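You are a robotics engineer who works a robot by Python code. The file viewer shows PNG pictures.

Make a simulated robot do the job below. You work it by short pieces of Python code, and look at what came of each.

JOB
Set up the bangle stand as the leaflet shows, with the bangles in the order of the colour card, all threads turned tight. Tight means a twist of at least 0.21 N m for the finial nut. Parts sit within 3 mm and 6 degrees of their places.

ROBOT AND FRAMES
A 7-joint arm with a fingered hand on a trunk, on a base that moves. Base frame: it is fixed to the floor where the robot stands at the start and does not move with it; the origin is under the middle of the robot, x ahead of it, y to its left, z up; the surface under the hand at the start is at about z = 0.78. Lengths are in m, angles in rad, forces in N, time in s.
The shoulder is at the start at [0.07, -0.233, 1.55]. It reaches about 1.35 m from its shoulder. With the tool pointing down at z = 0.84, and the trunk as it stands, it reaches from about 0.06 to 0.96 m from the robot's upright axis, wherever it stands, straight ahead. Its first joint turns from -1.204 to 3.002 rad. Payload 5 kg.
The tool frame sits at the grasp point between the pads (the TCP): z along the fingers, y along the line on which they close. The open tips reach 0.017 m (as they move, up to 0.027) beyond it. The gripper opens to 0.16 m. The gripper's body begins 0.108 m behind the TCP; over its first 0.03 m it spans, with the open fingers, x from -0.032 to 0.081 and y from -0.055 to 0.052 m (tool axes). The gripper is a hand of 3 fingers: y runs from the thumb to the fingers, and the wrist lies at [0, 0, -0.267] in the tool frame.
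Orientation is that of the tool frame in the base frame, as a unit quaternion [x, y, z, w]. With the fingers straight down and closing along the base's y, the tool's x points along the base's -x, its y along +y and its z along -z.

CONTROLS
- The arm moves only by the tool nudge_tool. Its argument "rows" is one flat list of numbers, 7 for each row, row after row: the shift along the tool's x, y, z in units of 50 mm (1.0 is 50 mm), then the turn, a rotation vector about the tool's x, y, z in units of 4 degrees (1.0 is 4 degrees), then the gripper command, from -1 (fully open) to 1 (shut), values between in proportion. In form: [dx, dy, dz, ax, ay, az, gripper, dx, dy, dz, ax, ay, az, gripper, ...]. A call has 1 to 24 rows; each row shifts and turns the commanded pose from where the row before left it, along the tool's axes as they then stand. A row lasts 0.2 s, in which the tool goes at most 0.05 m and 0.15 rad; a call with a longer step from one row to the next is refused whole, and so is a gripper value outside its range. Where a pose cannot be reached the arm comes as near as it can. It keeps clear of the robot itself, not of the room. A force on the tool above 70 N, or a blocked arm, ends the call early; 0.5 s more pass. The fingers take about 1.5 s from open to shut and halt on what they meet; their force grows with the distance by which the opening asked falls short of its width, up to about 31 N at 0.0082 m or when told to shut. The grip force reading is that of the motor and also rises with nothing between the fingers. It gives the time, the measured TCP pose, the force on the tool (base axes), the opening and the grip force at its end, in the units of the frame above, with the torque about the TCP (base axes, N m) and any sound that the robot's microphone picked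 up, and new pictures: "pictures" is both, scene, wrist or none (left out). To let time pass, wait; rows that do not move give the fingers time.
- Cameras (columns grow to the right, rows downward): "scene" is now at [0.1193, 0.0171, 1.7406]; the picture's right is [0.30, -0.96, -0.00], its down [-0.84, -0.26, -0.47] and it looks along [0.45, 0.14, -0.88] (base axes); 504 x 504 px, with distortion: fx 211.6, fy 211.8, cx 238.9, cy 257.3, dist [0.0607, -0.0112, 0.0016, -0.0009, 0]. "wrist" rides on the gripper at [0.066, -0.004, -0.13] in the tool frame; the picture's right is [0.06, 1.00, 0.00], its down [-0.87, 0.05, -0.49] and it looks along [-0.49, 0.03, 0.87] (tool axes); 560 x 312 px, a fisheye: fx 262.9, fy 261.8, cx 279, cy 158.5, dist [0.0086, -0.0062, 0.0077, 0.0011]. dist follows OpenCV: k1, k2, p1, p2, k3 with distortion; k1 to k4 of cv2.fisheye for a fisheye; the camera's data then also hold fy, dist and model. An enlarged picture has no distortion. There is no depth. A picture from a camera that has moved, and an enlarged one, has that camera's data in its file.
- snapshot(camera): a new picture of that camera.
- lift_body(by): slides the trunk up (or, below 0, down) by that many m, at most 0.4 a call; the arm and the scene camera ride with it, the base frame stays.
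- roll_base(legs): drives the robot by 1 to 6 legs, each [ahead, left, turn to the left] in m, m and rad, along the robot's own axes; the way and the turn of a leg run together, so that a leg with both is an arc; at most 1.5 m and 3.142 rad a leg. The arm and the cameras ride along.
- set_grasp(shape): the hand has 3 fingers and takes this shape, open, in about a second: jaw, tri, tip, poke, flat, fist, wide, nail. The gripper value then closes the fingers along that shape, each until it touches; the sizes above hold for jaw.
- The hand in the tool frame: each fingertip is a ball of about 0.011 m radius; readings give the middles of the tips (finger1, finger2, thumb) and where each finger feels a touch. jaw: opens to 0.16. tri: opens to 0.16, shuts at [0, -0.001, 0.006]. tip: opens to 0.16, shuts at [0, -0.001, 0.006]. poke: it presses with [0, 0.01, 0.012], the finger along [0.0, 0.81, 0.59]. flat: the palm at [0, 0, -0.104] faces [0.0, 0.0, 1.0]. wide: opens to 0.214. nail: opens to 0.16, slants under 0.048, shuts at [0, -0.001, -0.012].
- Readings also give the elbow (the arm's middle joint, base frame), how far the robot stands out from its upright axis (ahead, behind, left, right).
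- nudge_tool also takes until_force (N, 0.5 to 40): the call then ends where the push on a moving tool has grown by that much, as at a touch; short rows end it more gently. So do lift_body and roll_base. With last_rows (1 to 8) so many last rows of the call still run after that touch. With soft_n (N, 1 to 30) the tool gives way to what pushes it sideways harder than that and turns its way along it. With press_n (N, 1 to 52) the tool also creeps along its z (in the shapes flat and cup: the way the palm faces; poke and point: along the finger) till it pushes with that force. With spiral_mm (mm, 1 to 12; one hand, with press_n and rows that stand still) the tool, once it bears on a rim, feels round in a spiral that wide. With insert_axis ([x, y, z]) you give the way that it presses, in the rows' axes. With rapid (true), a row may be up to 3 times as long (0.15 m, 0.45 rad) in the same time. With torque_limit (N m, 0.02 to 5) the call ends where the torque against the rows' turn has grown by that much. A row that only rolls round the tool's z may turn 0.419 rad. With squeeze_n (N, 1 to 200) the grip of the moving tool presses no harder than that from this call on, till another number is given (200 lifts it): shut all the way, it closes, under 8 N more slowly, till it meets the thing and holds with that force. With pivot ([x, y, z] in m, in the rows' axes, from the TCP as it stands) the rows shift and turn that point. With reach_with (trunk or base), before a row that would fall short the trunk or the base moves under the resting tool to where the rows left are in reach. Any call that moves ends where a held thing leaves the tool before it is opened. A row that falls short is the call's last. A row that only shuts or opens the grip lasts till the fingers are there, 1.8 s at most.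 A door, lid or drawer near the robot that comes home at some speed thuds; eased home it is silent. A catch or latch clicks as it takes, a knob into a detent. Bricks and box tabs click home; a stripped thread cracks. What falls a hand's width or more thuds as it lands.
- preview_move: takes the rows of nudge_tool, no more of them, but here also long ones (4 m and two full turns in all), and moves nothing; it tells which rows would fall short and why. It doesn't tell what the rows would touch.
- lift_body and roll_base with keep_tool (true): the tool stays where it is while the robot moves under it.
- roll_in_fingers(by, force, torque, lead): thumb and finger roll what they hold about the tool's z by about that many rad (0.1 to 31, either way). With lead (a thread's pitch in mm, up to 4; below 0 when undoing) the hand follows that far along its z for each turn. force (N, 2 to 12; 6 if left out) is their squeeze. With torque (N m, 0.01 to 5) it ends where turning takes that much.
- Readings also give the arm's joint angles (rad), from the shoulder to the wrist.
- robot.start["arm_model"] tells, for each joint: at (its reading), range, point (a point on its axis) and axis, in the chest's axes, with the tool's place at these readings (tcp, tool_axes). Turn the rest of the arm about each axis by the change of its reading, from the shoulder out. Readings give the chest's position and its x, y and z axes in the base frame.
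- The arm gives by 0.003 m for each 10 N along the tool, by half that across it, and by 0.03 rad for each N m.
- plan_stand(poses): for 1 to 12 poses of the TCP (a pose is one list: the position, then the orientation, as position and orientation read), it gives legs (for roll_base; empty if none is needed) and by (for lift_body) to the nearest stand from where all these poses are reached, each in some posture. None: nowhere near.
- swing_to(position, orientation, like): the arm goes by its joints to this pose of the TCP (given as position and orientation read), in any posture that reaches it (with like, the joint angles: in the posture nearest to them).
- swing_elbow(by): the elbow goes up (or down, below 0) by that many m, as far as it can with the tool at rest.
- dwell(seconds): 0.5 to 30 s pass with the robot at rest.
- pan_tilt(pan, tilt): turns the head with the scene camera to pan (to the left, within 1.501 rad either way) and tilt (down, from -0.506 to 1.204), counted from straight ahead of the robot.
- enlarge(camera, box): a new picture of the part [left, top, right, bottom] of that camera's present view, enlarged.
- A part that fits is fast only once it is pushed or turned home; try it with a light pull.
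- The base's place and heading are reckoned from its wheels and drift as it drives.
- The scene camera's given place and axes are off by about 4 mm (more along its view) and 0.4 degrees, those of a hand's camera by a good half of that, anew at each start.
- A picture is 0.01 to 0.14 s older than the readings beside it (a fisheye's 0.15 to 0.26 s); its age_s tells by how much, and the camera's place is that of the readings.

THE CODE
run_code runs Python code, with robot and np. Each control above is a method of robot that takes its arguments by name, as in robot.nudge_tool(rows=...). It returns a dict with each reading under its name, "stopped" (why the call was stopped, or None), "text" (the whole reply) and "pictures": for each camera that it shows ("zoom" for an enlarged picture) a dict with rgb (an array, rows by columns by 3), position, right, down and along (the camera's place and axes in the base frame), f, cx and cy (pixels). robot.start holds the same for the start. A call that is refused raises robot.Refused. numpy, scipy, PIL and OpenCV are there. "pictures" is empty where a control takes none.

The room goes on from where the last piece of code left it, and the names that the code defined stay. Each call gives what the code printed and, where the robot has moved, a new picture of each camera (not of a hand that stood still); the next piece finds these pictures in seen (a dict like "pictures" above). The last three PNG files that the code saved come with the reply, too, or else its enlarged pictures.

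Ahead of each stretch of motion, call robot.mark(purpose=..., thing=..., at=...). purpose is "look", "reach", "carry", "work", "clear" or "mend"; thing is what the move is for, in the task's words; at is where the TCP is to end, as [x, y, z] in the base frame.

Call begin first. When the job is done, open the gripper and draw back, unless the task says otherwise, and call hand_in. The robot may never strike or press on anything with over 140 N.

Request:
begin()

```text
The code runs in /workdir/runs/start0.
time: 0.0
position: [0.8013, 0.0253, 0.9844]
orientation: [-0.001, 1.0, 0.0, -0.001]
ft_force: [-0.9, 1.0, 0.8]
ft_torque: [-0.02, -0.01, -0.01]
opening: 0.1598
grasp_force: 0.0
shape: jaw
fingertips: [[0.0152, 0.0901, 0.0068], [-0.0153, 0.0901, 0.0071], [-0.0001, -0.0925, 0.0048]]
joint angles: [0.433, -0.188, -0.244, 1.546, -0.15, -2.014, -1.134]
elbow: [0.333, -0.1221, 1.0653]
trunk travel left (down, up): [-0.94, 0.0]
robot x, y, heading: [0.0022, 0.0011, 0.002]
stands out: [0.862, 0.28, 0.28, 0.316]
chest position: [0.006, -0.0018, 1.5499]
chest axes: [[1.0, 0.0, -0.004], [0.0, 1.0, 0.0013], [0.004, -0.0013, 1.0]]
head pan, tilt: [0.3, 1.077]
at 0 s; pictures: scene, wrist
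```

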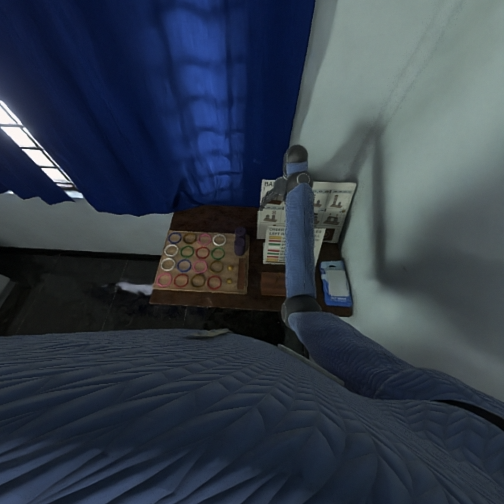

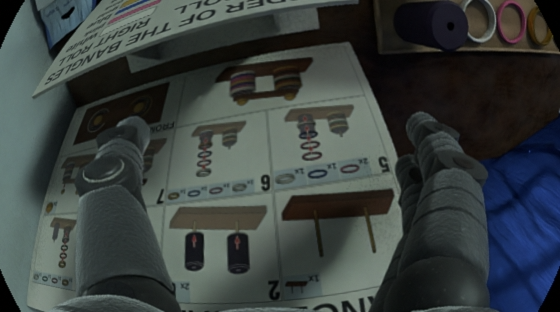

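```python
import numpy as np, cv2
from PIL import Image
print(robot.start.keys())
print(robot.start['arm_model'])
for k,v in robot.start['pictures'].items():
    print(k,{a:b for a,b in v.items() if a!='rgb'})
r=robot.enlarge(camera='scene',box=[140,160,370,330])
print(r['text'])
print({a:b for a,b in r['pictures']['zoom'].items() if a!='rgb'}, r['pictures']['zoom']['rgb'].shape)
r=robot.enlarge(camera='scene',box=[150,215,255,305])
r=robot.enlarge(camera='scene',box=[250,170,360,280])
```

```text
dict_keys(['stopped', 'text', 'time', 'position', 'orientation', 'ft_force', 'ft_torque', 'opening', 'grasp_force', 'shape', 'fingertips', 'joint angles', 'elbow', 'trunk travel left (down, up)', 'robot x, y, heading', 'stands out', 'chest position', 'chest axes', 'head pan, tilt', 'pictures', 'arm_model'])
{'at': [0.43354, -0.1878, -0.24382, 1.54706, -0.14975, -2.01481, -1.13534], 'range': [[-1.15192, 2.96706], [-0.40143, 2.56563], [-2.56563, 2.56563], [0.03491, 2.51327], [-1.46608, 1.46608], [-2.00713, 2.00713], [-3.00197, 3.00197]], 'point': [[0.0638, -0.1433, 0.001], [0.0638, -0.2313, 0.0011], [0.1339, -0.2, -0.1489], [0.33, -0.1181, -0.4818], [0.7137, -0.0086, -0.3331], [0.7906, 0.0274, -0.2921], [0.791, 0.0273, -0.3471]], 'axis': [[0.0, -1.0, 0.0013], [-0.9058, -0.0005, -0.4238], [0.4163, 0.1856, -0.8901], [0.2955, -0.9534, -0.0606], [0.3958, 0.1799, -0.9006], [0.4219, -0.9066, 0.0043], [0.0071, -0.0015, -1.0]], 'slides': [False, False, False, False, False, False, False], 'tcp': [0.7925, 0.027, -0.5588], 'tool_axes': [[-1.0, -0.0001, -0.0071], [0.0, 1.0, -0.0015], [0.0071, -0.0015, -1.0]]}
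scene {'position': array([0.1193, 0.0171, 1.7406]), 'right': array([ 0.2956, -0.9553, -0.0024]), 'down': array([-0.8429, -0.2596, -0.4712]), 'along': array([ 0.4495,  0.1413, -0.882 ]), 'f': 211.6, 'cx': 238.9, 'cy': 257.3, 'fy': 211.8, 'dist': array([ 0.0607, -0.0112,  0.0016, -0.0009,  0.    ]), 'model': 'radial', 'age_s': 0.039}
wrist {'position': array([0.7351, 0.0205, 1.1138]), 'right': array([-0.0612,  0.9982,  0.0016]), 'down': array([0.8698, 0.0526, 0.4906]), 'along': array([ 0.4895,  0.0314, -0.8714]), 'f': 262.9, 'cx': 279.0, 'cy': 158.5, 'fy': 261.8, 'dist': array([ 0.0086, -0.0062,  0.0077,  0.0011]), 'model': 'fisheye', 'age_s': 0.167}
2.23 times; it has an f, cx and cy of its own
{'position': array([0.1193, 0.0171, 1.7406]), 'right': array([ 0.2956, -0.9553, -0.0024]), 'down': array([-0.8429, -0.2596, -0.4712]), 'along': array([ 0.4495,  0.1413, -0.882 ]), 'f': 471.6, 'cx': 217.3, 'cy': 278.9, 'age_s': 0.039} (504, 504, 3)
at 0 s; pictures: 002_zoom.png, 003_zoom.png, 004_zoom.png
```

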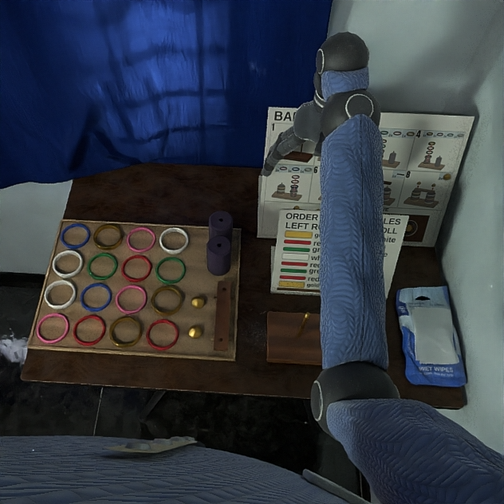

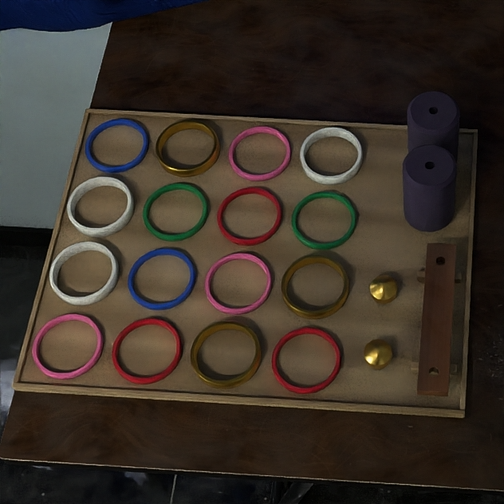

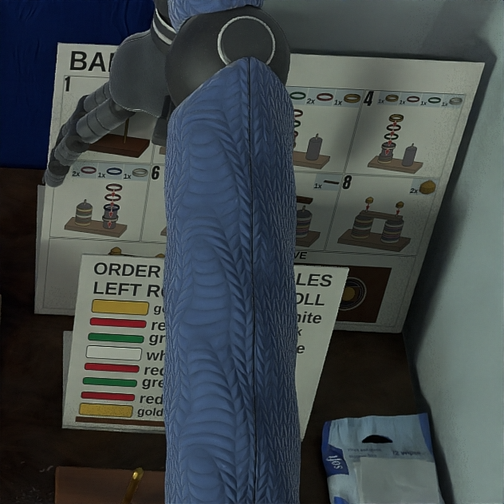

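```python
import os
print(os.listdir('.'))
def zoom(cam,box,name=None,rot=False):
    r=robot.enlarge(camera=cam,box=box)
    p=r['pictures']['zoom']
    if name:
        im=p['rgb'][::-1,::-1] if rot else p['rgb']
        Image.fromarray(np.ascontiguousarray(im)).save(name)
    return p
a=zoom('wrist',[20,40,420,312],'a.png',True)
b=zoom('wrist',[150,40,400,200],'b.png',True)
c=zoom('wrist',[150,170,420,312],'c.png',True)
print(a['rgb'].shape)
```

```text
['now.json', '.link', '.new', '.mark', '.shown', 'printed.txt', 'pics']
(560, 560, 3)
at 0 s; pictures: a.png, b.png, c.png
```

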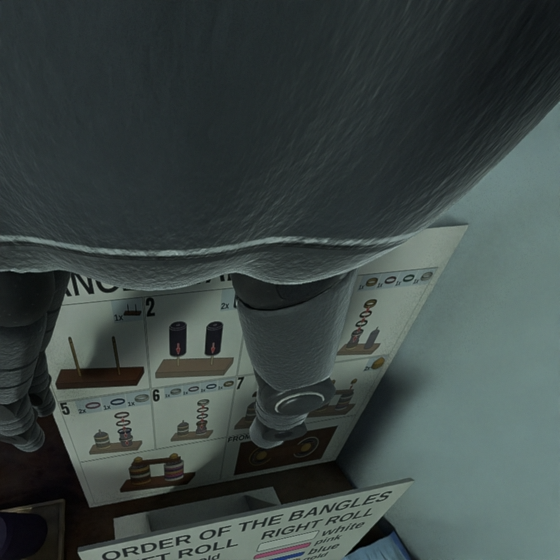

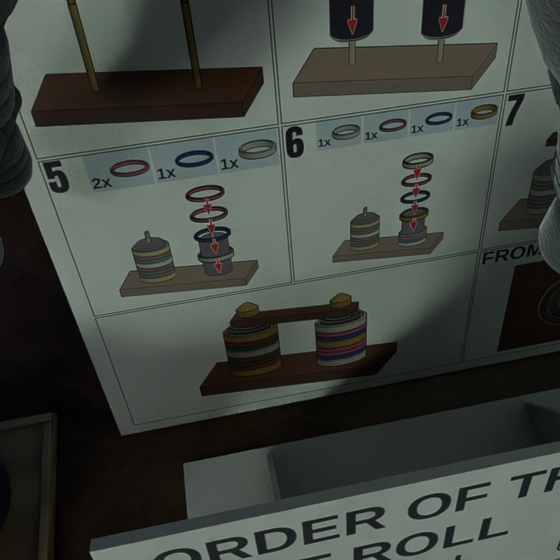

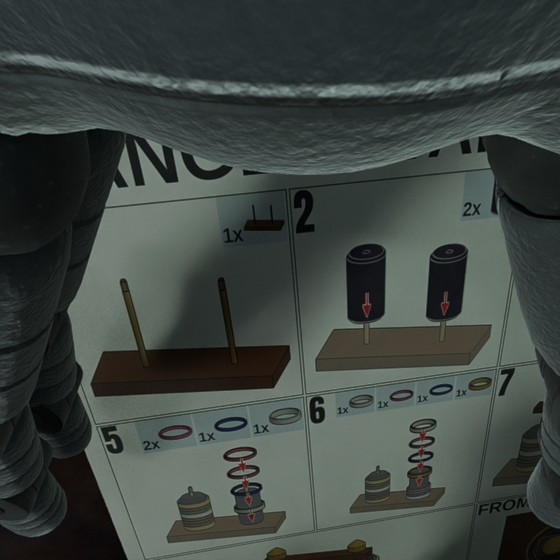

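```python
from scipy.spatial.transform import Rotation as Rot
np.set_printoptions(precision=4,suppress=True,linewidth=150)
def ray(p,u,v):
    if p.get('model')=='fisheye':
        K=np.array([[p['f'],0,p['cx']],[0,p['fy'],p['cy']],[0,0,1.]])
        x,y=cv2.fisheye.undistortPoints(np.array([[[u,v]]],float),K,np.array(p['dist'],float))[0,0]
    elif p.get('model')=='radial':
        K=np.array([[p['f'],0,p['cx']],[0,p['fy'],p['cy']],[0,0,1.]])
        x,y=cv2.undistortPoints(np.array([[[u,v]]],float),K,np.array(p['dist'],float))[0,0]
    else:
        x=(u-p['cx'])/p['f'];y=(v-p['cy'])/p.get('fy',p['f'])
    d=np.array(p['right'])*x+np.array(p['down'])*y+np.array(p['along'])
    return d/np.linalg.norm(d)
def onz(p,u,v,z):
    d=ray(p,u,v);o=np.array(p['position']);return o+d*(z-o[2])/d[2]
def proj(p,P):
    P=np.atleast_2d(P)-np.array(p['position'])
    R=np.array([p['right'],p['down'],p['along']])
    C=P@np.linalg.inv(R)
    if p.get('model')=='fisheye':
        K=np.array([[p['f'],0,p['cx']],[0,p['fy'],p['cy']],[0,0,1.]])
        return cv2.fisheye.projectPoints(C.reshape(-1,1,3),np.zeros(3),np.zeros(3),K,np.array(p['dist'],float))[0].reshape(-1,2)
    if p.get('model')=='radial':
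        K=np.array([[p['f'],0,p['cx']],[0,p['fy'],p['cy']],[0,0,1.]])
        return cv2.projectPoints(C.reshape(-1,1,3),np.zeros(3),np.zeros(3),K,np.array(p['dist'],float))[0].reshape(-1,2)
    return np.c_[C[:,0]/C[:,2]*p['f']+p['cx'],C[:,1]/C[:,2]*p.get('fy',p['f'])+p['cy']]
def tri(obs):
    A=np.zeros((3,3));b=np.zeros(3)
    for p,u,v in obs:
        d=ray(p,u,v);M=np.eye(3)-np.outer(d,d);A+=M;b+=M@np.array(p['position'])
    X=np.linalg.solve(A,b)
    return X,[float(np.linalg.norm(np.cross(X-np.array(p['position']),ray(p,u,v)))) for p,u,v in obs]
S0=zoom('scene',[140,160,370,330])
S1=zoom('scene',[150,215,255,305])
for n,(u,v,z) in dict(blue=(117,145,.79),white=(331,156,.79),pink=(67,346,.79),red=(307,360,.79),nut1=(384,291,.8),nut2=(378,354,.8),barh1=(440,261,.8),barh2=(434,371,.8),roll1top=(433,110,.88),roll2top=(429,165,.88),roll2bot=(428,210,.785)).items():
    print(n,onz(S1,u,v,z))
for n,(u,v,z) in dict(baseFL=(267,312,.8),baseNL=(266,362,.8),rodbot=(302,333,.8),cardL=(271,292,.78),leafL=(257,236,.78),leafR=(434,247,.78),tabNL=(20,381,.78),tabNR=(464,408,.78),tabFL=(75,178,.78)).items():
    print(n,onz(S0,u,v,z))
S2=zoom('scene',[210,220,290,300],'a.png')
W0=zoom('wrist',[370,0,560,90],'b.png')
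```

```text
blue [0.616  0.5306 0.79  ]
white [0.672  0.2994 0.79  ]
pink [0.3832 0.4753 0.79  ]
red [0.4397 0.2415 0.79  ]
nut1 [0.5293 0.1905 0.8   ]
nut2 [0.4628 0.1747 0.8   ]
barh1 [0.5786 0.1462 0.8   ]
barh2 [0.462  0.1171 0.8   ]
roll1top [0.7027 0.192  0.88  ]
roll2top [0.6383 0.1764 0.88  ]
roll2bot [0.6408 0.1783 0.785 ]
baseFL [0.5524 0.0401 0.8   ]
baseNL [0.4423 0.0141 0.8   ]
rodbot [ 0.527  -0.0432  0.8   ]
cardL [0.6125 0.0443 0.78  ]
leafL [0.75   0.1138 0.78  ]
leafR [ 0.8442 -0.299   0.78  ]
tabNL [0.2594 0.4908 0.78  ]
tabNR [ 0.4736 -0.3905  0.78  ]
tabFL [0.7847 0.6142 0.78  ]
at 0 s; pictures: a.png, b.png
```

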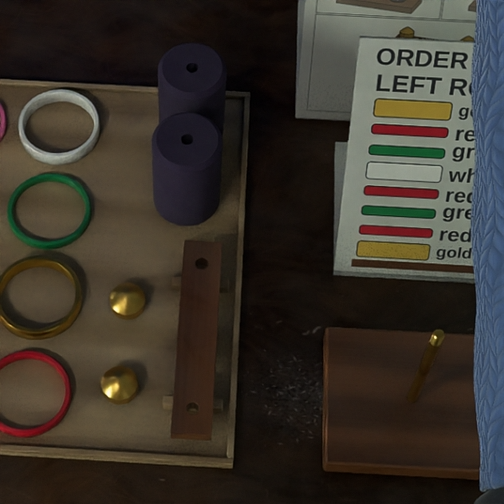

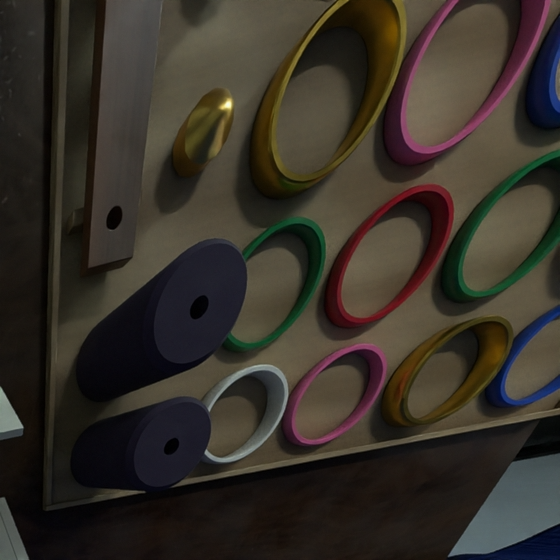

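```python
Wb=zoom('wrist',[150,40,400,200])
Wc=zoom('wrist',[300,0,420,80],'c.png')
print('roll near top',tri([(S2,186.5,139),(W0,199.5,307)]))
print('roll far top',tri([(S2,191.5,68),(W0,171.5,446)]))
print('bar far hole',tri([(S2,201.5,263),(W0,114.5,217)]))
print('card TL',tri([(S2,359,38),(Wb,559-91,559-541)]))
print('tray corner',tri([(S2,250,93),(W0,45,508)]))
print('white',tri([(S2,59.5,123),(W0,248,410)]))
print('green',tri([(S2,49.5,208),(W0,273,281)]))
print('leaflet BL',tri([(S2,296,118),(Wb,559-122,559-434)]))
```

```text
roll near top (array([0.6426, 0.1772, 0.8717]), [0.000619586615283301, 0.000619586615283263])
roll far top (array([0.7078, 0.1933, 0.8707]), [0.00034531051590944606, 0.00034531051590945956])
bar far hole (array([0.5784, 0.1445, 0.8013]), [0.0010796665123546975, 0.0010796665123547883])
card TL (array([0.7162, 0.0682, 0.9488]), [0.0006291393231987996, 0.0006291393231988464])
tray corner (array([0.7571, 0.1545, 0.7819]), [0.0013885980609455925, 0.001388598060945407])
white (array([0.671 , 0.2973, 0.7978]), [0.0004531927364289493, 0.00045319273642884455])
green (array([0.595 , 0.2786, 0.7896]), [0.0017806572572547487, 0.0017806572572544987])
leaflet BL (array([0.7501, 0.1117, 0.7736]), [0.00039520523445692255, 0.0003952052344569615])
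at 0 s; pictures: c.png
```

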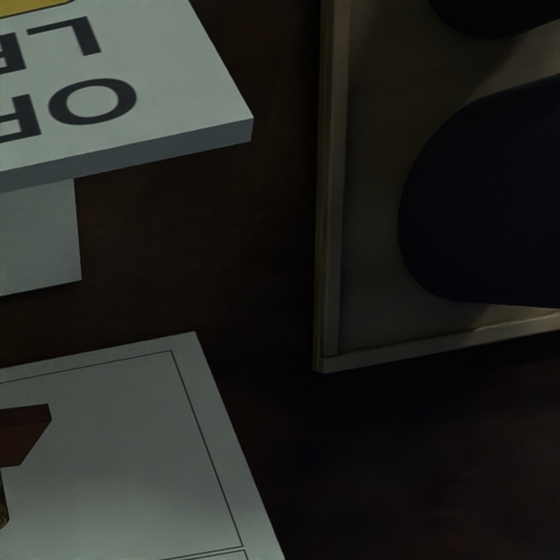

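```python
from scipy.spatial.transform import Slerp
from scipy.interpolate import CubicSpline, PchipInterpolator
last=dict(robot.start)
R0=Rot.from_quat([0,1,0,0])
def Ryaw(deg,tilt=0):
    # tool down, yawed about base z by deg; tilt about tool y (deg)
    return Rot.from_euler('z',deg,degrees=True)*R0*Rot.from_euler('y',tilt,degrees=True)
def pose():
    return np.array(last['position'],float),Rot.from_quat(last['orientation'])
def g_of(op): return float(np.clip(1-op/0.08,-1,1))
def rows_from(p0,r0,samples):
    rows=[];p,r=p0,r0
    for q,s,g in samples:
        d=r.inv().apply(q-p)/0.05
        w=np.degrees((r.inv()*s).as_rotvec())/4
        rows+= [*d,*w,g];p,r=q,s
    return [float(x) for x in rows]
def plan(wps,g0,vmax=0.04,wmax=0.13,start=None,blend=0.03,nmin=2):
    """wps: list of (pos,rot,grip). Rounded corners, eased ends."""
    p0,r0=start if start else pose()
    P=[p0]+[np.array(w[0],float) for w in wps];Rs=[r0]+[w[1] for w in wps];G=[g0]+[w[2] for w in wps]
    L=[max(np.linalg.norm(P[i+1]-P[i]),(Rs[i].inv()*Rs[i+1]).magnitude()*vmax/wmax,1e-4) for i in range(len(wps))]
    S=np.r_[0,np.cumsum(L)]
    P=np.array(P)
    def pos(s):
        q=np.array([np.interp(s,S,P[:,k]) for k in range(3)])
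        for i in range(1,len(S)-1):
            b=min(blend,L[i-1]/2,L[i]/2)
            if abs(s-S[i])<b:
                a=P[i]+(P[i-1]-P[i])*b/L[i-1];c=P[i]+(P[i+1]-P[i])*b/L[i];t=(s-S[i]+b)/(2*b)
                q=(1-t)**2*a+2*t*(1-t)*P[i]+t*t*c
        return q
    sl=Slerp(S,Rot.concatenate(Rs))
    n=nmin
    while True:
        w=np.minimum(1,np.minimum((np.arange(n)+0.8)/2.2,(n-np.arange(n)-0.3)/2.4))
        st=w/w.sum()*S[-1]
        if st.max()<=vmax: break
        n+=1
    ss=np.minimum(np.cumsum(st),S[-1])
    return [(pos(s),sl(s),float(np.interp(s,S,G))) for s in ss]
def show(r):
    print({k:r.get(k) for k in ['stopped','time','position','orientation','ft_force','ft_torque','opening','grasp_force','fingertips','joint angles','elbow']})
YT=14.0
sm=plan([([0.70,0.155,1.0],Ryaw(10),g_of(0.11)),([0.643,0.177,0.95],Ryaw(YT),g_of(0.085))],-1)
for s in sm: print(s[0],s[2])
print(robot.preview_move(rows=rows_from(*pose(),sm))['text'])
```

```text
[0.7925 0.0366 0.9858] -0.9456769899347499
[0.7727 0.0619 0.9888] -0.8234502172879374
[0.7485 0.0929 0.9925] -0.6740619396084998
[0.7243 0.1239 0.9963] -0.5246736619290623
[0.6992 0.1512 0.9946] -0.37528538424962465
[0.6715 0.166  0.975 ] -0.21889938897133263
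[0.6513 0.1738 0.9573] -0.10811648844997207
[0.643 0.177 0.95 ] -0.06250000000000011
would fall short: row 2, 3, 4 (row 2: joint 6 at its end (1 is at the shoulder); short by 0.033 m and 0.035 rad; another posture of the arm reaches the last pose; with reach_with the robot looks for a place from which the rows are in reach)
fingertips at the last pose, as now bent (base frame): [[0.605, 0.261, 0.943], [0.634, 0.269, 0.943], [0.664, 0.088, 0.945]]
at 0 s; pictures: scene, wrist
```

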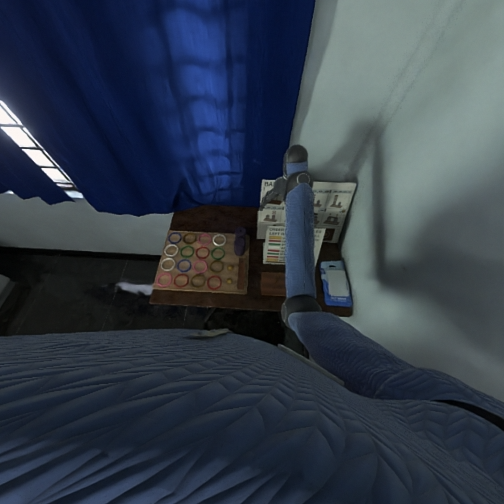

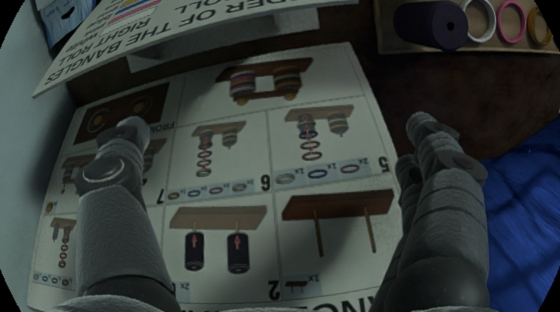

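```python
AM=robot.start['arm_model']
q_at=np.array(AM['at']);AX=np.array(AM['axis']);AX/=np.linalg.norm(AX,axis=1)[:,None];PT=np.array(AM['point']);RG=np.array(AM['range'])
TA=np.array(AM['tool_axes']).T
def fk(q,chest=None,full=False):
    ch=chest or last
    Rc=np.array(ch['chest axes']).T;pc=np.array(ch['chest position'])
    R=np.eye(3);t=np.zeros(3);pts=[]
    for i in range(7):
        pts.append(R@PT[i]+t)
        Ri=Rot.from_rotvec(AX[i]*(q[i]-q_at[i])).as_matrix()
        t=R@(PT[i]-Ri@PT[i])+t;R=R@Ri
    p=Rc@(R@np.array(AM['tcp'])+t)+pc;Rt=Rc@R@TA
    if full: return p,Rt,np.array([Rc@x+pc for x in pts])
    return p,Rt
print(fk(np.array(last['joint angles']),full=True))
from scipy.optimize import least_squares
def ik(p,r,q0,q3=None,chest=None,lim=True):
    def f(q):
        a,b=fk(q,chest)
        e=np.r_[a-p,0.3*(Rot.from_matrix(b)*r.inv()).as_rotvec()]
        return np.r_[e,0.3*(q[2]-q3)] if q3 is not None else np.r_[e,1e-3*(q-q0)]
    s=least_squares(f,np.clip(q0,RG[:,0]+1e-3,RG[:,1]-1e-3),bounds=(RG[:,0],RG[:,1]) if lim else (-np.inf,np.inf))
    return s.x,np.linalg.norm(s.fun[:6])
q0=np.array(last['joint angles'])
for name,p in dict(overroll=[0.643,0.177,0.96],overrodL=[0.51,-0.04,1.0],overrodR=[0.54,-0.16,1.0],far=[0.616,0.53,0.80],near=[0.383,0.475,0.80],standlow=[0.51,-0.04,0.83]).items():
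    for q3 in [-0.3,0.1,0.4,0.7,1.0,-0.7]:
        q,e=ik(np.array(p),Ryaw(14),q0,q3,lim=False)
        print(name,q3,q.round(2),round(e,4),fk(q,full=True)[2][3].round(2))
```

```text
(array([0.796 , 0.0263, 0.9871]), array([[-1.    ,  0.0008,  0.0024],
       [ 0.0007,  1.    , -0.0002],
       [-0.0024, -0.0002, -1.    ]]), array([[ 0.0698, -0.1451,  1.5505],
       [ 0.0698, -0.2331,  1.5504],
       [ 0.1392, -0.2016,  1.4002],
       [ 0.3338, -0.1192,  1.0665],
       [ 0.7183, -0.0097,  1.2132],
       [ 0.7954,  0.0263,  1.2538],
       [ 0.7955,  0.0263,  1.1988]]))
overroll -0.3 [ 0.2  -0.39 -0.3   1.66 -0.66 -2.07 -0.82] 0.0 [ 0.21 -0.01  1.05]
overroll 0.1 [ 0.22 -0.68  0.1   1.57 -1.33 -2.28 -0.5 ] 0.0 [0.2  0.12 1.13]
overroll 0.4 [ 0.3  -0.85  0.4   1.52 -1.63 -2.46 -0.42] 0.0 [0.21 0.18 1.2 ]
overroll 0.7 [ 0.42 -0.97  0.7   1.48 -1.83 -2.63 -0.41] 0.0 [0.23 0.22 1.26]
overroll 1.0 [ 0.59 -1.05  1.    1.44 -1.97 -2.76 -0.42] 0.0 [0.26 0.24 1.31]
overroll -0.7 [ 0.33 -0.14 -0.7   1.68  0.25 -2.03 -1.33] 0.0 [ 0.27 -0.13  1.04]
overrodL -0.3 [-0.04 -0.12 -0.3   2.2  -0.21 -2.21 -1.35] 0.0 [ 0.09 -0.16  0.99]
overrodL 0.1 [-0.07 -0.56  0.1   2.18 -0.93 -2.27 -1.18] 0.0 [0.07 0.06 1.07]
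overrodL 0.4 [ 0.03 -0.81  0.4   2.16 -1.33 -2.35 -1.11] 0.0 [0.12 0.17 1.16]
overrodL 0.7 [ 0.2  -0.98  0.7   2.14 -1.59 -2.42 -1.08] 0.0 [0.16 0.22 1.23]
overrodL 1.0 [ 0.4  -1.07  1.    2.13 -1.78 -2.47 -1.08] 0.0 [0.21 0.24 1.28]
overrodL -0.7 [ 0.16  0.24 -0.7   2.2   0.48 -2.22 -1.52] 0.0 [ 0.19 -0.34  1.01]
overrodR -0.3 [ 0.03  0.15 -0.3   2.21  0.26 -2.21 -1.73] 0.0 [ 0.12 -0.31  1.  ]
overrodR 0.1 [-0.01 -0.27  0.1   2.2  -0.46 -2.22 -1.55] 0.0 [ 0.1  -0.09  1.01]
overrodR 0.4 [ 0.08 -0.55  0.4   2.19 -0.92 -2.27 -1.44] 0.0 [0.15 0.05 1.07]
overrodR 0.7 [ 0.24 -0.74  0.7   2.17 -1.26 -2.33 -1.38] 0.0 [0.2  0.13 1.14]
overrodR 1.0 [ 0.44 -0.86  1.    2.16 -1.51 -2.39 -1.36] 0.0 [0.26 0.17 1.21]
overrodR -0.7 [ 0.23  0.47 -0.7   2.19  0.86 -2.26 -1.86] 0.0 [ 0.21 -0.46  1.06]
far -0.3 [ 1.03 -0.88 -0.3  -0.29  0.21 -0.93 -1.07] 0.0 [0.39 0.21 1.4 ]
far 0.1 [ 0.63 -0.76  0.12  0.32 -2.29 -2.47  1.01] 0.1072 [0.34 0.15 1.24]
far 0.4 [ 0.65 -0.78  0.41  0.26 -2.27 -2.69  0.86] 0.1033 [0.34 0.15 1.25]
far 0.7 [ 0.67 -0.8   0.7   0.21 -2.26 -2.92  0.71] 0.1021 [0.35 0.15 1.25]
far 1.0 [ 0.69 -0.81  0.99  0.16 -2.28 -3.15  0.57] 0.103 [0.35 0.15 1.25]
far -0.7 [ 0.54 -0.7  -0.7   0.52  0.44 -1.35 -1.3 ] 0.0 [0.31 0.15 1.21]
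near -0.3 [ 0.16 -0.75 -0.3   0.74 -2.03 -2.3   0.85] 0.0 [0.17 0.16 1.16]
near 0.1 [ 0.12 -0.88  0.1   0.69 -2.11 -2.69  0.68] 0.0 [0.15 0.2  1.2 ]
near 0.4 [ 0.14 -0.95  0.4   0.64 -2.19 -2.94  0.58] 0.0 [0.15 0.22 1.22]
near 0.7 [ 0.21 -1.01  0.7   0.58 -2.27 -3.17  0.48] 0.0 [0.17 0.23 1.24]
near 1.0 [ 0.3  -1.03  1.    0.51 -2.35 -3.37  0.37] 0.0 [0.18 0.23 1.26]
near -0.7 [ 0.39 -0.71 -0.69  0.54 -2.42 -1.93  1.57] 0.0067 [0.25 0.15 1.18]
standlow -0.3 [-0.13 -0.04 -0.3   1.97 -0.26 -1.86 -1.27] 0.0 [ 0.03 -0.2   0.99]
standlow 0.1 [-0.13 -0.37  0.1   1.92 -1.13 -1.96 -0.87] 0.0 [ 0.04 -0.03  1.03]
standlow 0.4 [-0.03 -0.6   0.4   1.87 -1.56 -2.11 -0.75] 0.0 [0.09 0.07 1.08]
standlow 0.7 [ 0.11 -0.77  0.7   1.84 -1.84 -2.24 -0.73] 0.0 [0.14 0.14 1.14]
standlow 1.0 [ 0.28 -0.88  1.    1.82 -2.02 -2.35 -0.75] 0.0 [0.2  0.18 1.19]
standlow -0.7 [ 0.02  0.22 -0.7   1.95  0.63 -1.88 -1.71] 0.0 [ 0.11 -0.33  1.  ]
at 0 s; pictures: none, as the robot has not moved
```

```python
import time
def fkJ(q,Rc,pc):
    R=np.eye(3);t=np.zeros(3);pts=np.zeros((7,3));ax=np.zeros((7,3))
    for i in range(7):
        pts[i]=R@PT[i]+t;ax[i]=R@AX[i]
        Ri=cv2.Rodrigues(AX[i]*(q[i]-q_at[i]))[0]
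        t=R@(PT[i]-Ri@PT[i])+t;R=R@Ri
    p=Rc@(R@np.array(AM['tcp'])+t)+pc;Rt=Rc@R@TA
    pts=pts@Rc.T+pc;ax=ax@Rc.T
    J=np.r_[np.cross(ax,p-pts).T,ax.T]
    return p,Rt,J,pts
def ik2(p,Rm,q,Rc,pc,it=25):
    q=q.copy()
    for k in range(it):
        a,b,J,pts=fkJ(q,Rc,pc)
        e=np.r_[p-a,cv2.Rodrigues(Rm@b.T)[0].ravel()]
        if np.linalg.norm(e)<1e-4: return q,True,pts,J
        dq=J.T@np.linalg.solve(J@J.T+1e-4*np.eye(6),e)
        q+=dq*min(1,0.4/np.abs(dq).max())
    return q,False,pts,J
def family(p,r,Rc,pc,qs=None):
    Rm=r.as_matrix();p=np.array(p,float)
    q,ok,pts,J=ik2(p,Rm,np.array([0.4,0.2,-0.7,1.8,0.6,-1.8,-1.4]) if qs is None else qs,Rc,pc,60)
    out=[]
    if not ok: return out
    for sg in (1,-1):
        qq=q.copy();JJ=J;n0=None
        for k in range(26):
            n=np.linalg.svd(JJ)[2][-1]
            if n0 is None: n=n*sg
            elif n@n0<0: n=-n
            n0=n
            qq,ok,pts,JJ=ik2(p,Rm,qq+0.15*n,Rc,pc,6)
            if not ok: break
            m=np.minimum(qq-RG[:,0],RG[:,1]-qq).min()
            out.append((m,qq.copy(),pts[3].copy()))
    return out
POSES=dict(overroll=[0.643,0.177,0.96],rodL=[0.51,-0.04,0.99],rodR=[0.54,-0.16,0.99],farL=[0.616,0.53,0.80],nearL=[0.383,0.475,0.80],nearLh=[0.40,0.45,0.9],nearR=[0.44,0.24,0.80],nearRh=[0.44,0.24,0.93],low=[0.51,-0.04,0.82])
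t0=time.time()
for bx,by,th in [(0,0,0),(-0.1,0.25,0.0),(-0.05,0.3,0.0),(-0.2,0.2,0.245)]:
  for dz in [0,-0.15,-0.3,-0.45]:
    Rc=Rot.from_euler('z',th).as_matrix();pc=np.array([bx,by,1.55+dz])
    s=''
    for n,p in POSES.items():
        f=family(p,Ryaw(14),Rc,pc)
        if not f: s+=f' {n}:X';continue
        b=max(f,key=lambda x:x[0]);s+=f' {n}:{b[0]:.2f}({b[2][1]:.2f},{b[2][2]:.2f})'
    print((bx,by,th,dz),s)
print(time.time()-t0)
```

```text
(0, 0, 0, 0)  overroll:-0.01(-0.11,1.04) rodL:-0.18(-0.21,0.99) rodR:-0.18(-0.22,0.99) farL:-0.22(0.12,1.21) nearL:0.03(0.00,1.05) nearLh:0.06(-0.01,1.05) nearR:0.23(-0.16,1.00) nearRh:-0.02(-0.14,1.00) low:0.17(-0.23,0.99)
(0, 0, 0, -0.15)  overroll:-0.27(-0.05,0.92) rodL:-0.51(-0.17,0.86) rodR:-0.51(-0.20,0.86) farL:-0.21(0.11,1.03) nearL:0.02(0.01,0.92) nearLh:-0.12(0.04,0.92) nearR:-0.06(-0.13,0.85) nearRh:-0.31(-0.07,0.87) low:-0.13(-0.21,0.84)
(0, 0, 0, -0.3)  overroll:-0.51(-0.00,0.83) rodL:-0.83(-0.11,0.77) rodR:-0.84(-0.18,0.77) farL:-0.22(0.12,0.93) nearL:-0.18(0.07,0.80) nearLh:-0.35(0.10,0.83) nearR:-0.35(-0.06,0.73) nearRh:-0.58(0.01,0.77) low:-0.46(-0.17,0.70)
(0, 0, 0, -0.45)  overroll:-0.70(0.04,0.77) rodL:-1.10(-0.05,0.74) rodR:-1.11(-0.15,0.74) farL:-0.24(0.13,0.85) nearL:-0.40(0.13,0.71) nearLh:-0.55(0.16,0.75) nearR:-0.62(0.02,0.63) nearRh:-0.82(0.09,0.71) low:-0.79(-0.11,0.61)
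(-0.1, 0.25, 0.0, 0)  overroll:-0.02(0.07,1.03) rodL:-0.16(-0.00,1.00) rodR:-0.14(-0.03,1.01) farL:0.14(0.16,1.25) nearL:0.23(0.10,1.00) nearLh:0.04(0.10,1.00) nearR:0.21(0.02,0.99) nearRh:-0.04(0.03,0.99) low:0.18(0.01,0.99)
(-0.1, 0.25, 0.0, -0.15)  overroll:-0.28(0.09,0.91) rodL:-0.46(-0.02,0.87) rodR:-0.42(-0.06,0.89) farL:0.11(0.20,0.95) nearL:-0.05(0.13,0.86) nearLh:-0.24(0.15,0.87) nearR:-0.09(0.06,0.84) nearRh:-0.36(0.09,0.85) low:-0.12(-0.00,0.85)
(-0.1, 0.25, 0.0, -0.3)  overroll:-0.52(0.10,0.82) rodL:-0.75(-0.03,0.79) rodR:-0.69(-0.09,0.81) farL:-0.12(0.25,0.83) nearL:-0.33(0.19,0.73) nearLh:-0.52(0.22,0.76) nearR:-0.40(0.09,0.71) nearRh:-0.67(0.14,0.75) low:-0.42(-0.02,0.72)
(-0.1, 0.25, 0.0, -0.45)  overroll:-0.72(0.12,0.77) rodL:-0.99(-0.03,0.75) rodR:-0.90(-0.10,0.76) farL:-0.33(0.29,0.74) nearL:-0.60(0.26,0.64) nearLh:-0.77(0.30,0.70) nearR:-0.71(0.15,0.61) nearRh:-0.94(0.20,0.70) low:-0.72(-0.03,0.63)
(-0.05, 0.3, 0.0, 0)  overroll:-0.06(0.10,1.01) rodL:-0.17(0.06,0.99) rodR:-0.15(0.03,1.00) farL:0.18(0.21,1.04) nearL:0.21(0.09,0.99) nearLh:0.02(0.11,0.99) nearR:0.22(0.05,0.99) nearRh:-0.05(0.07,0.99) low:0.17(0.06,0.99)
(-0.05, 0.3, 0.0, -0.15)  overroll:-0.34(0.11,0.89) rodL:-0.49(0.03,0.86) rodR:-0.44(-0.01,0.88) farL:0.05(0.23,0.90) nearL:-0.08(0.13,0.84) nearLh:-0.28(0.16,0.85) nearR:-0.09(0.07,0.84) nearRh:-0.38(0.10,0.84) low:-0.13(0.06,0.84)
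(-0.05, 0.3, 0.0, -0.3)  overroll:-0.59(0.12,0.80) rodL:-0.81(0.01,0.78) rodR:-0.72(-0.05,0.80) farL:-0.20(0.27,0.79) nearL:-0.38(0.20,0.71) nearLh:-0.59(0.25,0.74) nearR:-0.43(0.11,0.70) nearRh:-0.73(0.16,0.73) low:-0.45(0.04,0.71)
(-0.05, 0.3, 0.0, -0.45)  overroll:-0.81(0.14,0.75) rodL:-1.06(-0.04,0.74) rodR:-0.95(-0.11,0.75) farL:-0.43(0.32,0.70) nearL:-0.68(0.29,0.62) nearLh:-0.87(0.33,0.68) nearR:-0.78(0.16,0.59) nearRh:-1.05(0.22,0.68) low:-0.77(0.01,0.62)
(-0.2, 0.2, 0.245, 0)  overroll:0.02(0.05,1.05) rodL:-0.14(-0.02,1.01) rodR:-0.11(-0.05,1.02) farL:0.27(0.19,1.22) nearL:0.25(0.10,1.01) nearLh:0.07(0.11,1.01) nearR:0.22(0.02,0.99) nearRh:-0.03(0.04,1.00) low:0.18(-0.01,0.99)
(-0.2, 0.2, 0.245, -0.15)  overroll:-0.23(0.07,0.94) rodL:-0.43(-0.02,0.89) rodR:-0.39(-0.07,0.90) farL:0.18(0.21,0.98) nearL:-0.02(0.12,0.87) nearLh:-0.21(0.14,0.89) nearR:-0.07(0.04,0.85) nearRh:-0.32(0.07,0.87) low:-0.10(-0.02,0.85)
(-0.2, 0.2, 0.245, -0.3)  overroll:-0.45(0.09,0.85) rodL:-0.70(-0.02,0.80) rodR:-0.64(-0.08,0.82) farL:-0.05(0.24,0.86) nearL:-0.29(0.17,0.75) nearLh:-0.46(0.21,0.78) nearR:-0.36(0.07,0.72) nearRh:-0.61(0.12,0.77) low:-0.39(-0.02,0.73)
(-0.2, 0.2, 0.245, -0.45)  overroll:-0.64(0.11,0.79) rodL:-0.92(-0.04,0.76) rodR:-0.84(-0.12,0.77) farL:-0.24(0.27,0.77) nearL:-0.54(0.24,0.66) nearLh:-0.69(0.27,0.71) nearR:-0.65(0.12,0.63) nearRh:-0.86(0.17,0.71) low:-0.67(-0.02,0.64)
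4.066439867019653
at 0 s; pictures: none, as the robot has not moved
```

```python
qs2=np.array([1.3,1.4,-1.9,1.8,-1.0,1.0,1.4])
for bx,by,th in [(0,0,0),(-0.1,0.25,0.0),(-0.05,0.3,0.0),(-0.1,0.25,0.245)]:
  for dz in [0,-0.15,-0.3,-0.45]:
    Rc=Rot.from_euler('z',th).as_matrix();pc=np.array([bx,by,1.55+dz])
    s=''
    for n,p in POSES.items():
        f=family(p,Ryaw(14),Rc,pc,qs2)
        if not f: s+=f' {n}:X';continue
        b=max(f,key=lambda x:x[0]);s+=f' {n}:{b[0]:.2f}({b[2][0]:.2f},{b[2][1]:.2f},{b[2][2]:.2f})'
        if n=='rodL': qq=b[1]
    print((bx,by,th,dz),s,qq.round(2))
print()
P2=dict(overroll=[0.643,0.177,0.92],rodL=[0.51,-0.04,0.93],rodR=[0.54,-0.16,0.93],farL=[0.616,0.53,0.80],farR=[0.672,0.3,0.8],farroll=[0.708,0.193,0.85],nearL=[0.383,0.475,0.80],nearRh=[0.44,0.24,0.93],low=[0.51,-0.04,0.82],lowR=[0.54,-0.16,0.82])
for bx,by,th in [(-0.2,0.2,0.245),(-0.3,0.2,0.245),(-0.3,0.35,0.0),(-0.25,0.45,0.0),(-0.25,0.55,0.0),(-0.35,0.3,0.0)]:
    Rc=Rot.from_euler('z',th).as_matrix();pc=np.array([bx,by,1.55])
    s=''
    for n,p in P2.items():
        f=family(p,Ryaw(14),Rc,pc)
        if not f: s+=f' {n}:X';continue
        b=max(f,key=lambda x:x[0]);s+=f' {n}:{b[0]:.2f}'
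    print((bx,by,th),s)
qd=Ryaw(14).as_quat()
print(robot.plan_stand(poses=[[*p,*qd] for p in POSES.values()])['text'])
```

```text
(0, 0, 0, 0)  overroll:0.37(0.62,-0.18,1.55) rodL:0.36(0.60,-0.41,1.55) rodR:0.35(0.54,-0.53,1.55) farL:-0.45(0.37,0.20,1.35) nearL:0.02(0.17,0.01,1.05) nearLh:-0.03(0.49,0.04,1.30) nearR:0.26(0.56,-0.14,1.30) nearRh:0.25(0.61,-0.11,1.46) low:0.41(0.58,-0.40,1.40) [ 1.6   0.37 -2.13  2.15 -1.09 -0.26  1.46]
(0, 0, 0, -0.15)  overroll:0.39(0.61,-0.19,1.53) rodL:0.22(0.58,-0.43,1.51) rodR:0.22(0.51,-0.56,1.50) farL:-0.22(0.32,0.11,1.04) nearL:-0.09(0.49,0.07,1.19) nearLh:-0.05(0.54,0.05,1.29) nearR:0.25(0.61,-0.11,1.33) nearRh:0.25(0.61,-0.12,1.44) low:0.39(0.60,-0.40,1.38) [ 1.8   0.42 -1.98  2.29 -1.2  -0.04  1.57]
(0, 0, 0, -0.3)  overroll:0.41(0.56,-0.20,1.51) rodL:0.18(0.54,-0.45,1.46) rodR:0.17(0.46,-0.57,1.46) farL:-0.21(0.50,0.12,1.19) nearL:-0.11(0.53,0.08,1.18) nearLh:-0.06(0.55,0.05,1.30) nearR:0.25(0.61,-0.12,1.31) nearRh:0.29(0.58,-0.13,1.46) low:0.24(0.58,-0.43,1.34) [ 2.    0.47 -1.82  2.34 -1.27  0.25  1.61]
(0, 0, 0, -0.45)  overroll:0.43(0.49,-0.21,1.47) rodL:0.23(0.44,-0.46,1.45) rodR:0.22(0.38,-0.56,1.43) farL:-0.20(0.50,0.12,1.18) nearL:-0.10(0.53,0.07,1.20) nearLh:-0.02(0.48,0.04,1.37) nearR:0.30(0.57,-0.13,1.33) nearRh:0.35(0.50,-0.16,1.45) low:0.18(0.54,-0.45,1.30) [ 2.35  0.48 -1.87  2.28 -1.17  0.57  1.57]
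(-0.1, 0.25, 0.0, 0)  overroll:0.41(0.50,-0.16,1.53) rodL:0.38(0.36,-0.38,1.57) rodR:0.38(0.29,-0.44,1.55) farL:0.21(0.44,0.16,1.30) nearL:0.28(0.47,0.09,1.32) nearLh:0.34(0.51,0.09,1.45) nearR:0.40(0.49,-0.12,1.39) nearRh:0.40(0.51,-0.12,1.51) low:0.48(0.35,-0.36,1.41) [ 1.66  0.84 -2.18  2.02 -1.04 -0.17  0.88]
(-0.1, 0.25, 0.0, -0.15)  overroll:0.40(0.48,-0.16,1.52) rodL:0.30(0.34,-0.38,1.54) rodR:0.26(0.26,-0.45,1.50) farL:0.23(0.50,0.15,1.31) nearL:0.30(0.52,0.11,1.34) nearLh:0.33(0.52,0.09,1.46) nearR:0.42(0.51,-0.12,1.38) nearRh:0.35(0.50,-0.12,1.50) low:0.38(0.36,-0.38,1.38) [ 1.98  0.84 -2.27  2.15 -1.11  0.03  0.98]
(-0.1, 0.25, 0.0, -0.3)  overroll:0.37(0.44,-0.17,1.48) rodL:0.25(0.29,-0.38,1.48) rodR:0.16(0.23,-0.43,1.47) farL:0.24(0.51,0.14,1.32) nearL:0.29(0.51,0.11,1.35) nearLh:0.36(0.48,0.08,1.46) nearR:0.33(0.49,-0.13,1.37) nearRh:0.27(0.46,-0.15,1.46) low:0.31(0.34,-0.39,1.35) [ 2.24  0.85 -2.24  2.19 -1.22  0.27  1.  ]
(-0.1, 0.25, 0.0, -0.45)  overroll:0.33(0.37,-0.15,1.45) rodL:0.22(0.22,-0.36,1.43) rodR:0.08(0.19,-0.41,1.39) farL:0.25(0.48,0.14,1.29) nearL:0.33(0.46,0.10,1.35) nearLh:0.40(0.41,0.05,1.45) nearR:0.27(0.45,-0.16,1.32) nearRh:0.28(0.38,-0.17,1.43) low:0.27(0.29,-0.38,1.32) [ 2.54  0.79 -2.31  2.13 -1.25  0.55  0.95]
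(-0.05, 0.3, 0.0, 0)  overroll:0.40(0.52,-0.17,1.53) rodL:0.37(0.36,-0.38,1.56) rodR:0.37(0.28,-0.43,1.55) farL:0.31(0.53,0.15,1.34) nearL:0.35(0.54,0.13,1.36) nearLh:0.37(0.57,0.12,1.47) nearR:0.39(0.52,-0.12,1.38) nearRh:0.38(0.54,-0.12,1.50) low:0.51(0.35,-0.36,1.42) [ 1.66  0.97 -2.2   2.11 -1.06 -0.23  0.82]
(-0.05, 0.3, 0.0, -0.15)  overroll:0.40(0.51,-0.17,1.52) rodL:0.27(0.33,-0.38,1.52) rodR:0.23(0.25,-0.43,1.50) farL:0.30(0.57,0.16,1.36) nearL:0.32(0.57,0.15,1.36) nearLh:0.35(0.57,0.13,1.48) nearR:0.36(0.54,-0.12,1.36) nearRh:0.21(0.53,-0.14,1.46) low:0.38(0.35,-0.38,1.38) [ 2.01  0.99 -2.29  2.24 -1.16 -0.02  0.92]
(-0.05, 0.3, 0.0, -0.3)  overroll:0.34(0.46,-0.16,1.51) rodL:0.22(0.27,-0.38,1.48) rodR:0.12(0.21,-0.43,1.43) farL:0.32(0.56,0.15,1.35) nearL:0.33(0.57,0.14,1.34) nearLh:0.32(0.53,0.10,1.46) nearR:0.20(0.53,-0.14,1.33) nearRh:0.12(0.51,-0.17,1.38) low:0.27(0.33,-0.39,1.34) [ 2.36  0.96 -2.35  2.29 -1.23  0.26  0.95]
(-0.05, 0.3, 0.0, -0.45)  overroll:0.35(0.39,-0.16,1.45) rodL:0.16(0.21,-0.35,1.42) rodR:0.03(0.18,-0.40,1.37) farL:0.34(0.52,0.14,1.33) nearL:0.32(0.53,0.11,1.32) nearLh:0.31(0.47,0.05,1.43) nearR:0.12(0.50,-0.17,1.25) nearRh:0.14(0.44,-0.19,1.36) low:0.20(0.28,-0.38,1.32) [ 2.66  0.89 -2.41  2.23 -1.28  0.55  0.9 ]
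(-0.1, 0.25, 0.245, 0)  overroll:0.40(0.54,-0.18,1.53) rodL:0.37(0.38,-0.39,1.55) rodR:0.35(0.29,-0.45,1.54) farL:0.41(0.54,0.17,1.37) nearL:0.44(0.54,0.14,1.38) nearLh:0.41(0.57,0.13,1.48) nearR:0.41(0.51,-0.14,1.35) nearRh:0.38(0.56,-0.11,1.51) low:0.56(0.39,-0.36,1.43) [ 1.66  1.18 -2.2   2.13 -1.08 -0.24  0.88]
(-0.1, 0.25, 0.245, -0.15)  overroll:0.36(0.52,-0.19,1.51) rodL:0.20(0.35,-0.41,1.48) rodR:0.13(0.26,-0.46,1.45) farL:0.40(0.57,0.17,1.39) nearL:0.40(0.57,0.15,1.37) nearLh:0.44(0.57,0.13,1.48) nearR:0.37(0.56,-0.11,1.37) nearRh:0.23(0.55,-0.14,1.45) low:0.38(0.38,-0.39,1.38) [ 2.04  1.22 -2.29  2.26 -1.26 -0.04  0.98]
(-0.1, 0.25, 0.245, -0.3)  overroll:0.31(0.48,-0.19,1.48) rodL:0.11(0.31,-0.41,1.43) rodR:-0.06(0.24,-0.46,1.36) farL:0.42(0.56,0.16,1.37) nearL:0.42(0.54,0.17,1.41) nearLh:0.36(0.54,0.09,1.45) nearR:0.21(0.55,-0.14,1.32) nearRh:0.14(0.52,-0.17,1.40) low:0.24(0.35,-0.41,1.33) [ 2.49  1.16 -2.46  2.3  -1.35  0.24  1.01]
(-0.1, 0.25, 0.245, -0.45)  overroll:0.23(0.43,-0.19,1.41) rodL:0.03(0.26,-0.39,1.37) rodR:-0.15(0.22,-0.44,1.31) farL:0.43(0.52,0.14,1.33) nearL:0.36(0.52,0.11,1.34) nearLh:0.35(0.48,0.06,1.43) nearR:0.14(0.52,-0.17,1.26) nearRh:0.15(0.45,-0.18,1.39) low:0.09(0.31,-0.41,1.27) [ 2.8   1.06 -2.51  2.24 -1.43  0.52  0.96]

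(-0.2, 0.2, 0.245)  overroll:0.09 rodL:-0.03 rodR:-0.00 farL:0.27 farR:0.37 farroll:0.28 nearL:0.25 nearRh:-0.03 low:0.18 lowR:0.20
(-0.3, 0.2, 0.245)  overroll:0.19 rodL:0.03 rodR:0.06 farL:0.15 farR:0.46 farroll:0.51 nearL:0.26 nearRh:0.01 low:0.23 lowR:0.26
(-0.3, 0.35, 0.0)  overroll:0.24 rodL:0.08 rodR:0.15 farL:0.12 farR:0.36 farroll:0.44 nearL:0.28 nearRh:0.02 low:0.28 lowR:0.38
(-0.25, 0.45, 0.0)  overroll:0.17 rodL:0.07 rodR:0.14 farL:0.30 farR:0.45 farroll:0.49 nearL:0.23 nearRh:-0.01 low:0.26 lowR:0.37
(-0.25, 0.55, 0.0)  overroll:0.19 rodL:0.10 rodR:0.21 farL:0.33 farR:0.50 farroll:0.50 nearL:0.22 nearRh:-0.01 low:0.30 lowR:0.49
(-0.35, 0.3, 0.0)  overroll:0.38 rodL:0.13 rodR:0.19 farL:X farR:X farroll:X nearL:0.19 nearRh:0.07 low:0.33 lowR:0.46
legs: [[0.075, 0.15, 0.0]]
by: -0.1
at 0 s; pictures: scene, wrist
```

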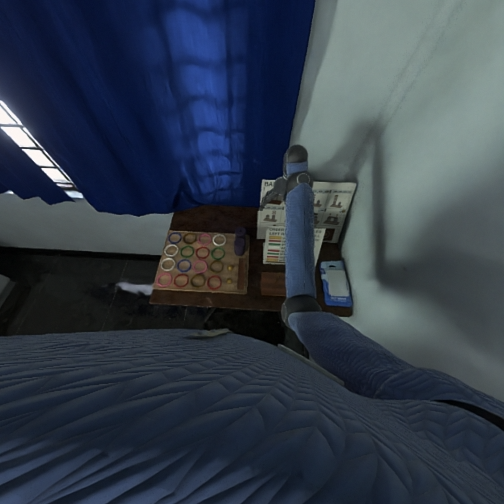

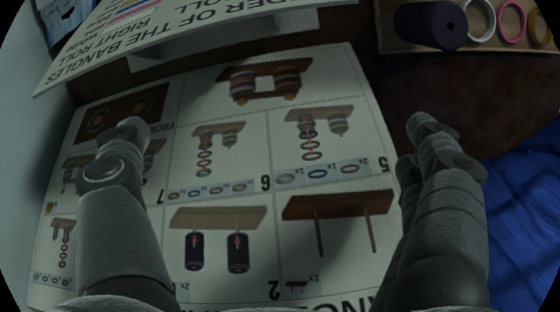

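```python
b=onz(S2,413,400,0.793);d=ray(S2,437,335);o=S2['position']
t=((b-o)[:2]@d[:2])/(d[:2]@d[:2]);print('rod',b,o+t*d)
P3=dict(overroll=([0.643,0.177,0.92],14,0),rodL=([0.527,-0.043,0.935],-31,0),rodR=([0.556,-0.16,0.935],-31,0),barh=([0.54,-0.10,0.935],-76,0),farL=([0.616,0.53,0.80],-31,0),farR=([0.672,0.3,0.8],-31,0),farroll=([0.708,0.193,0.84],14,0),nearL=([0.383,0.475,0.80],-31,0),nearRh=([0.44,0.24,0.90],-31,0),lowR=([0.556,-0.16,0.81],-31,0),rollL=([0.527,-0.043,0.99],-20,-12))
for bx,by,th in [(-0.25,0.45,0),(-0.25,0.35,0),(-0.28,0.38,0),(-0.2,0.45,0),(-0.2,0.55,-0.2),(-0.3,0.45,0),(-0.3,0.45,-0.15),(-0.28,0.3,0.15),(-0.3,0.35,0.15)]:
    Rc=Rot.from_euler('z',th).as_matrix();pc=np.array([bx,by,1.55])
    s=''
    for n,(p,y,t) in P3.items():
        f=family(p,Ryaw(y,t),Rc,pc)
        if not f: s+=f' {n}:X';continue
        b=max(f,key=lambda x:x[0]);s+=f' {n}:{b[0]:.2f}/{b[1][3]:.1f}'
    print((bx,by,th),s)
print(Ryaw(0,-12).apply([0,0,1]))
```

```text
rod [ 0.5189 -0.0391  0.793 ] [ 0.5192 -0.0374  0.9122]
(-0.25, 0.45, 0)  overroll:0.17/1.3 rodL:0.07/1.5 rodR:0.15/1.3 barh:0.11/1.4 farL:0.30/0.7 farR:0.44/0.8 farroll:0.51/0.8 nearL:0.23/1.6 nearRh:0.05/1.8 lowR:0.44/1.0 rollL:0.15/1.7
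(-0.25, 0.35, 0)  overroll:0.17/1.3 rodL:0.05/1.6 rodR:0.10/1.4 barh:0.07/1.5 farL:0.19/0.5 farR:0.39/0.7 farroll:0.44/0.7 nearL:0.25/1.5 nearRh:0.05/1.8 lowR:0.34/1.1 rollL:0.13/1.8
(-0.28, 0.38, 0)  overroll:0.21/1.2 rodL:0.08/1.5 rodR:0.15/1.3 barh:0.11/1.4 farL:0.19/0.4 farR:0.42/0.5 farroll:0.49/0.5 nearL:0.26/1.5 nearRh:0.06/1.7 lowR:0.43/1.0 rollL:0.16/1.7
(-0.2, 0.45, 0)  overroll:0.12/1.4 rodL:0.03/1.6 rodR:0.10/1.4 barh:0.06/1.5 farL:0.25/1.0 farR:0.39/1.0 farroll:0.37/1.0 nearL:0.22/1.7 nearRh:0.03/1.9 lowR:0.33/1.1 rollL:0.12/1.8
(-0.2, 0.55, -0.2)  overroll:0.18/1.3 rodL:0.11/1.4 rodR:0.21/1.2 barh:0.15/1.3 farL:0.22/0.9 farR:0.39/0.8 farroll:0.45/0.7 nearL:0.22/1.7 nearRh:0.05/1.8 lowR:0.55/0.8 rollL:0.18/1.6
(-0.3, 0.45, 0)  overroll:0.24/1.1 rodL:0.12/1.4 rodR:0.21/1.2 barh:0.16/1.3 farL:0.27/0.4 farR:0.46/0.5 farroll:0.50/0.5 nearL:0.25/1.5 nearRh:0.07/1.7 lowR:0.53/0.8 rollL:0.19/1.6
(-0.3, 0.45, -0.15)  overroll:0.36/0.8 rodL:0.16/1.3 rodR:0.27/0.8 barh:0.20/1.2 farL:0.09/0.4 farR:0.28/0.3 farroll:0.31/0.3 nearL:0.27/1.5 nearRh:0.10/1.6 lowR:0.61/0.7 rollL:0.22/1.5
(-0.28, 0.3, 0.15)  overroll:0.17/1.3 rodL:0.04/1.6 rodR:0.09/1.5 barh:0.06/1.6 farL:0.25/0.4 farR:0.45/0.7 farroll:0.50/0.8 nearL:0.26/1.5 nearRh:0.05/1.8 lowR:0.31/1.3 rollL:0.12/1.8
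(-0.3, 0.35, 0.15)  overroll:0.19/1.2 rodL:0.06/1.5 rodR:0.13/1.4 barh:0.09/1.5 farL:0.30/0.4 farR:0.49/0.6 farroll:0.56/0.7 nearL:0.26/1.5 nearRh:0.06/1.7 lowR:0.38/1.0 rollL:0.14/1.7
[ 0.2079  0.     -0.9781]
at 0 s; pictures: none, as the robot has not moved
```

```python
def upd(r):
    global last
    last={**last,**{k:v for k,v in r.items() if k not in('pictures',)}}
    return r
robot.mark(purpose='look',thing='floor to the left of the table',at=[0.801,0.025,0.984])
r=upd(robot.pan_tilt(pan=1.5,tilt=0.95))
p=r['pictures']['scene']
im=np.clip((p['rgb']/255.)**0.55*255,0,255).astype(np.uint8).copy()
a=np.linspace(0,2*np.pi,60)
for z,col in((0,(255,0,0)),):
    uv=proj(p,np.c_[-0.26+0.32*np.cos(a),0.46+0.32*np.sin(a),0*a+z])
    for u,v in uv: cv2.circle(im,(int(u),int(v)),1,col,-1)
Image.fromarray(im).resize((1008,1008)).save('a.png')
```

```text
at 2 s; pictures: scene, wrist, a.png
```

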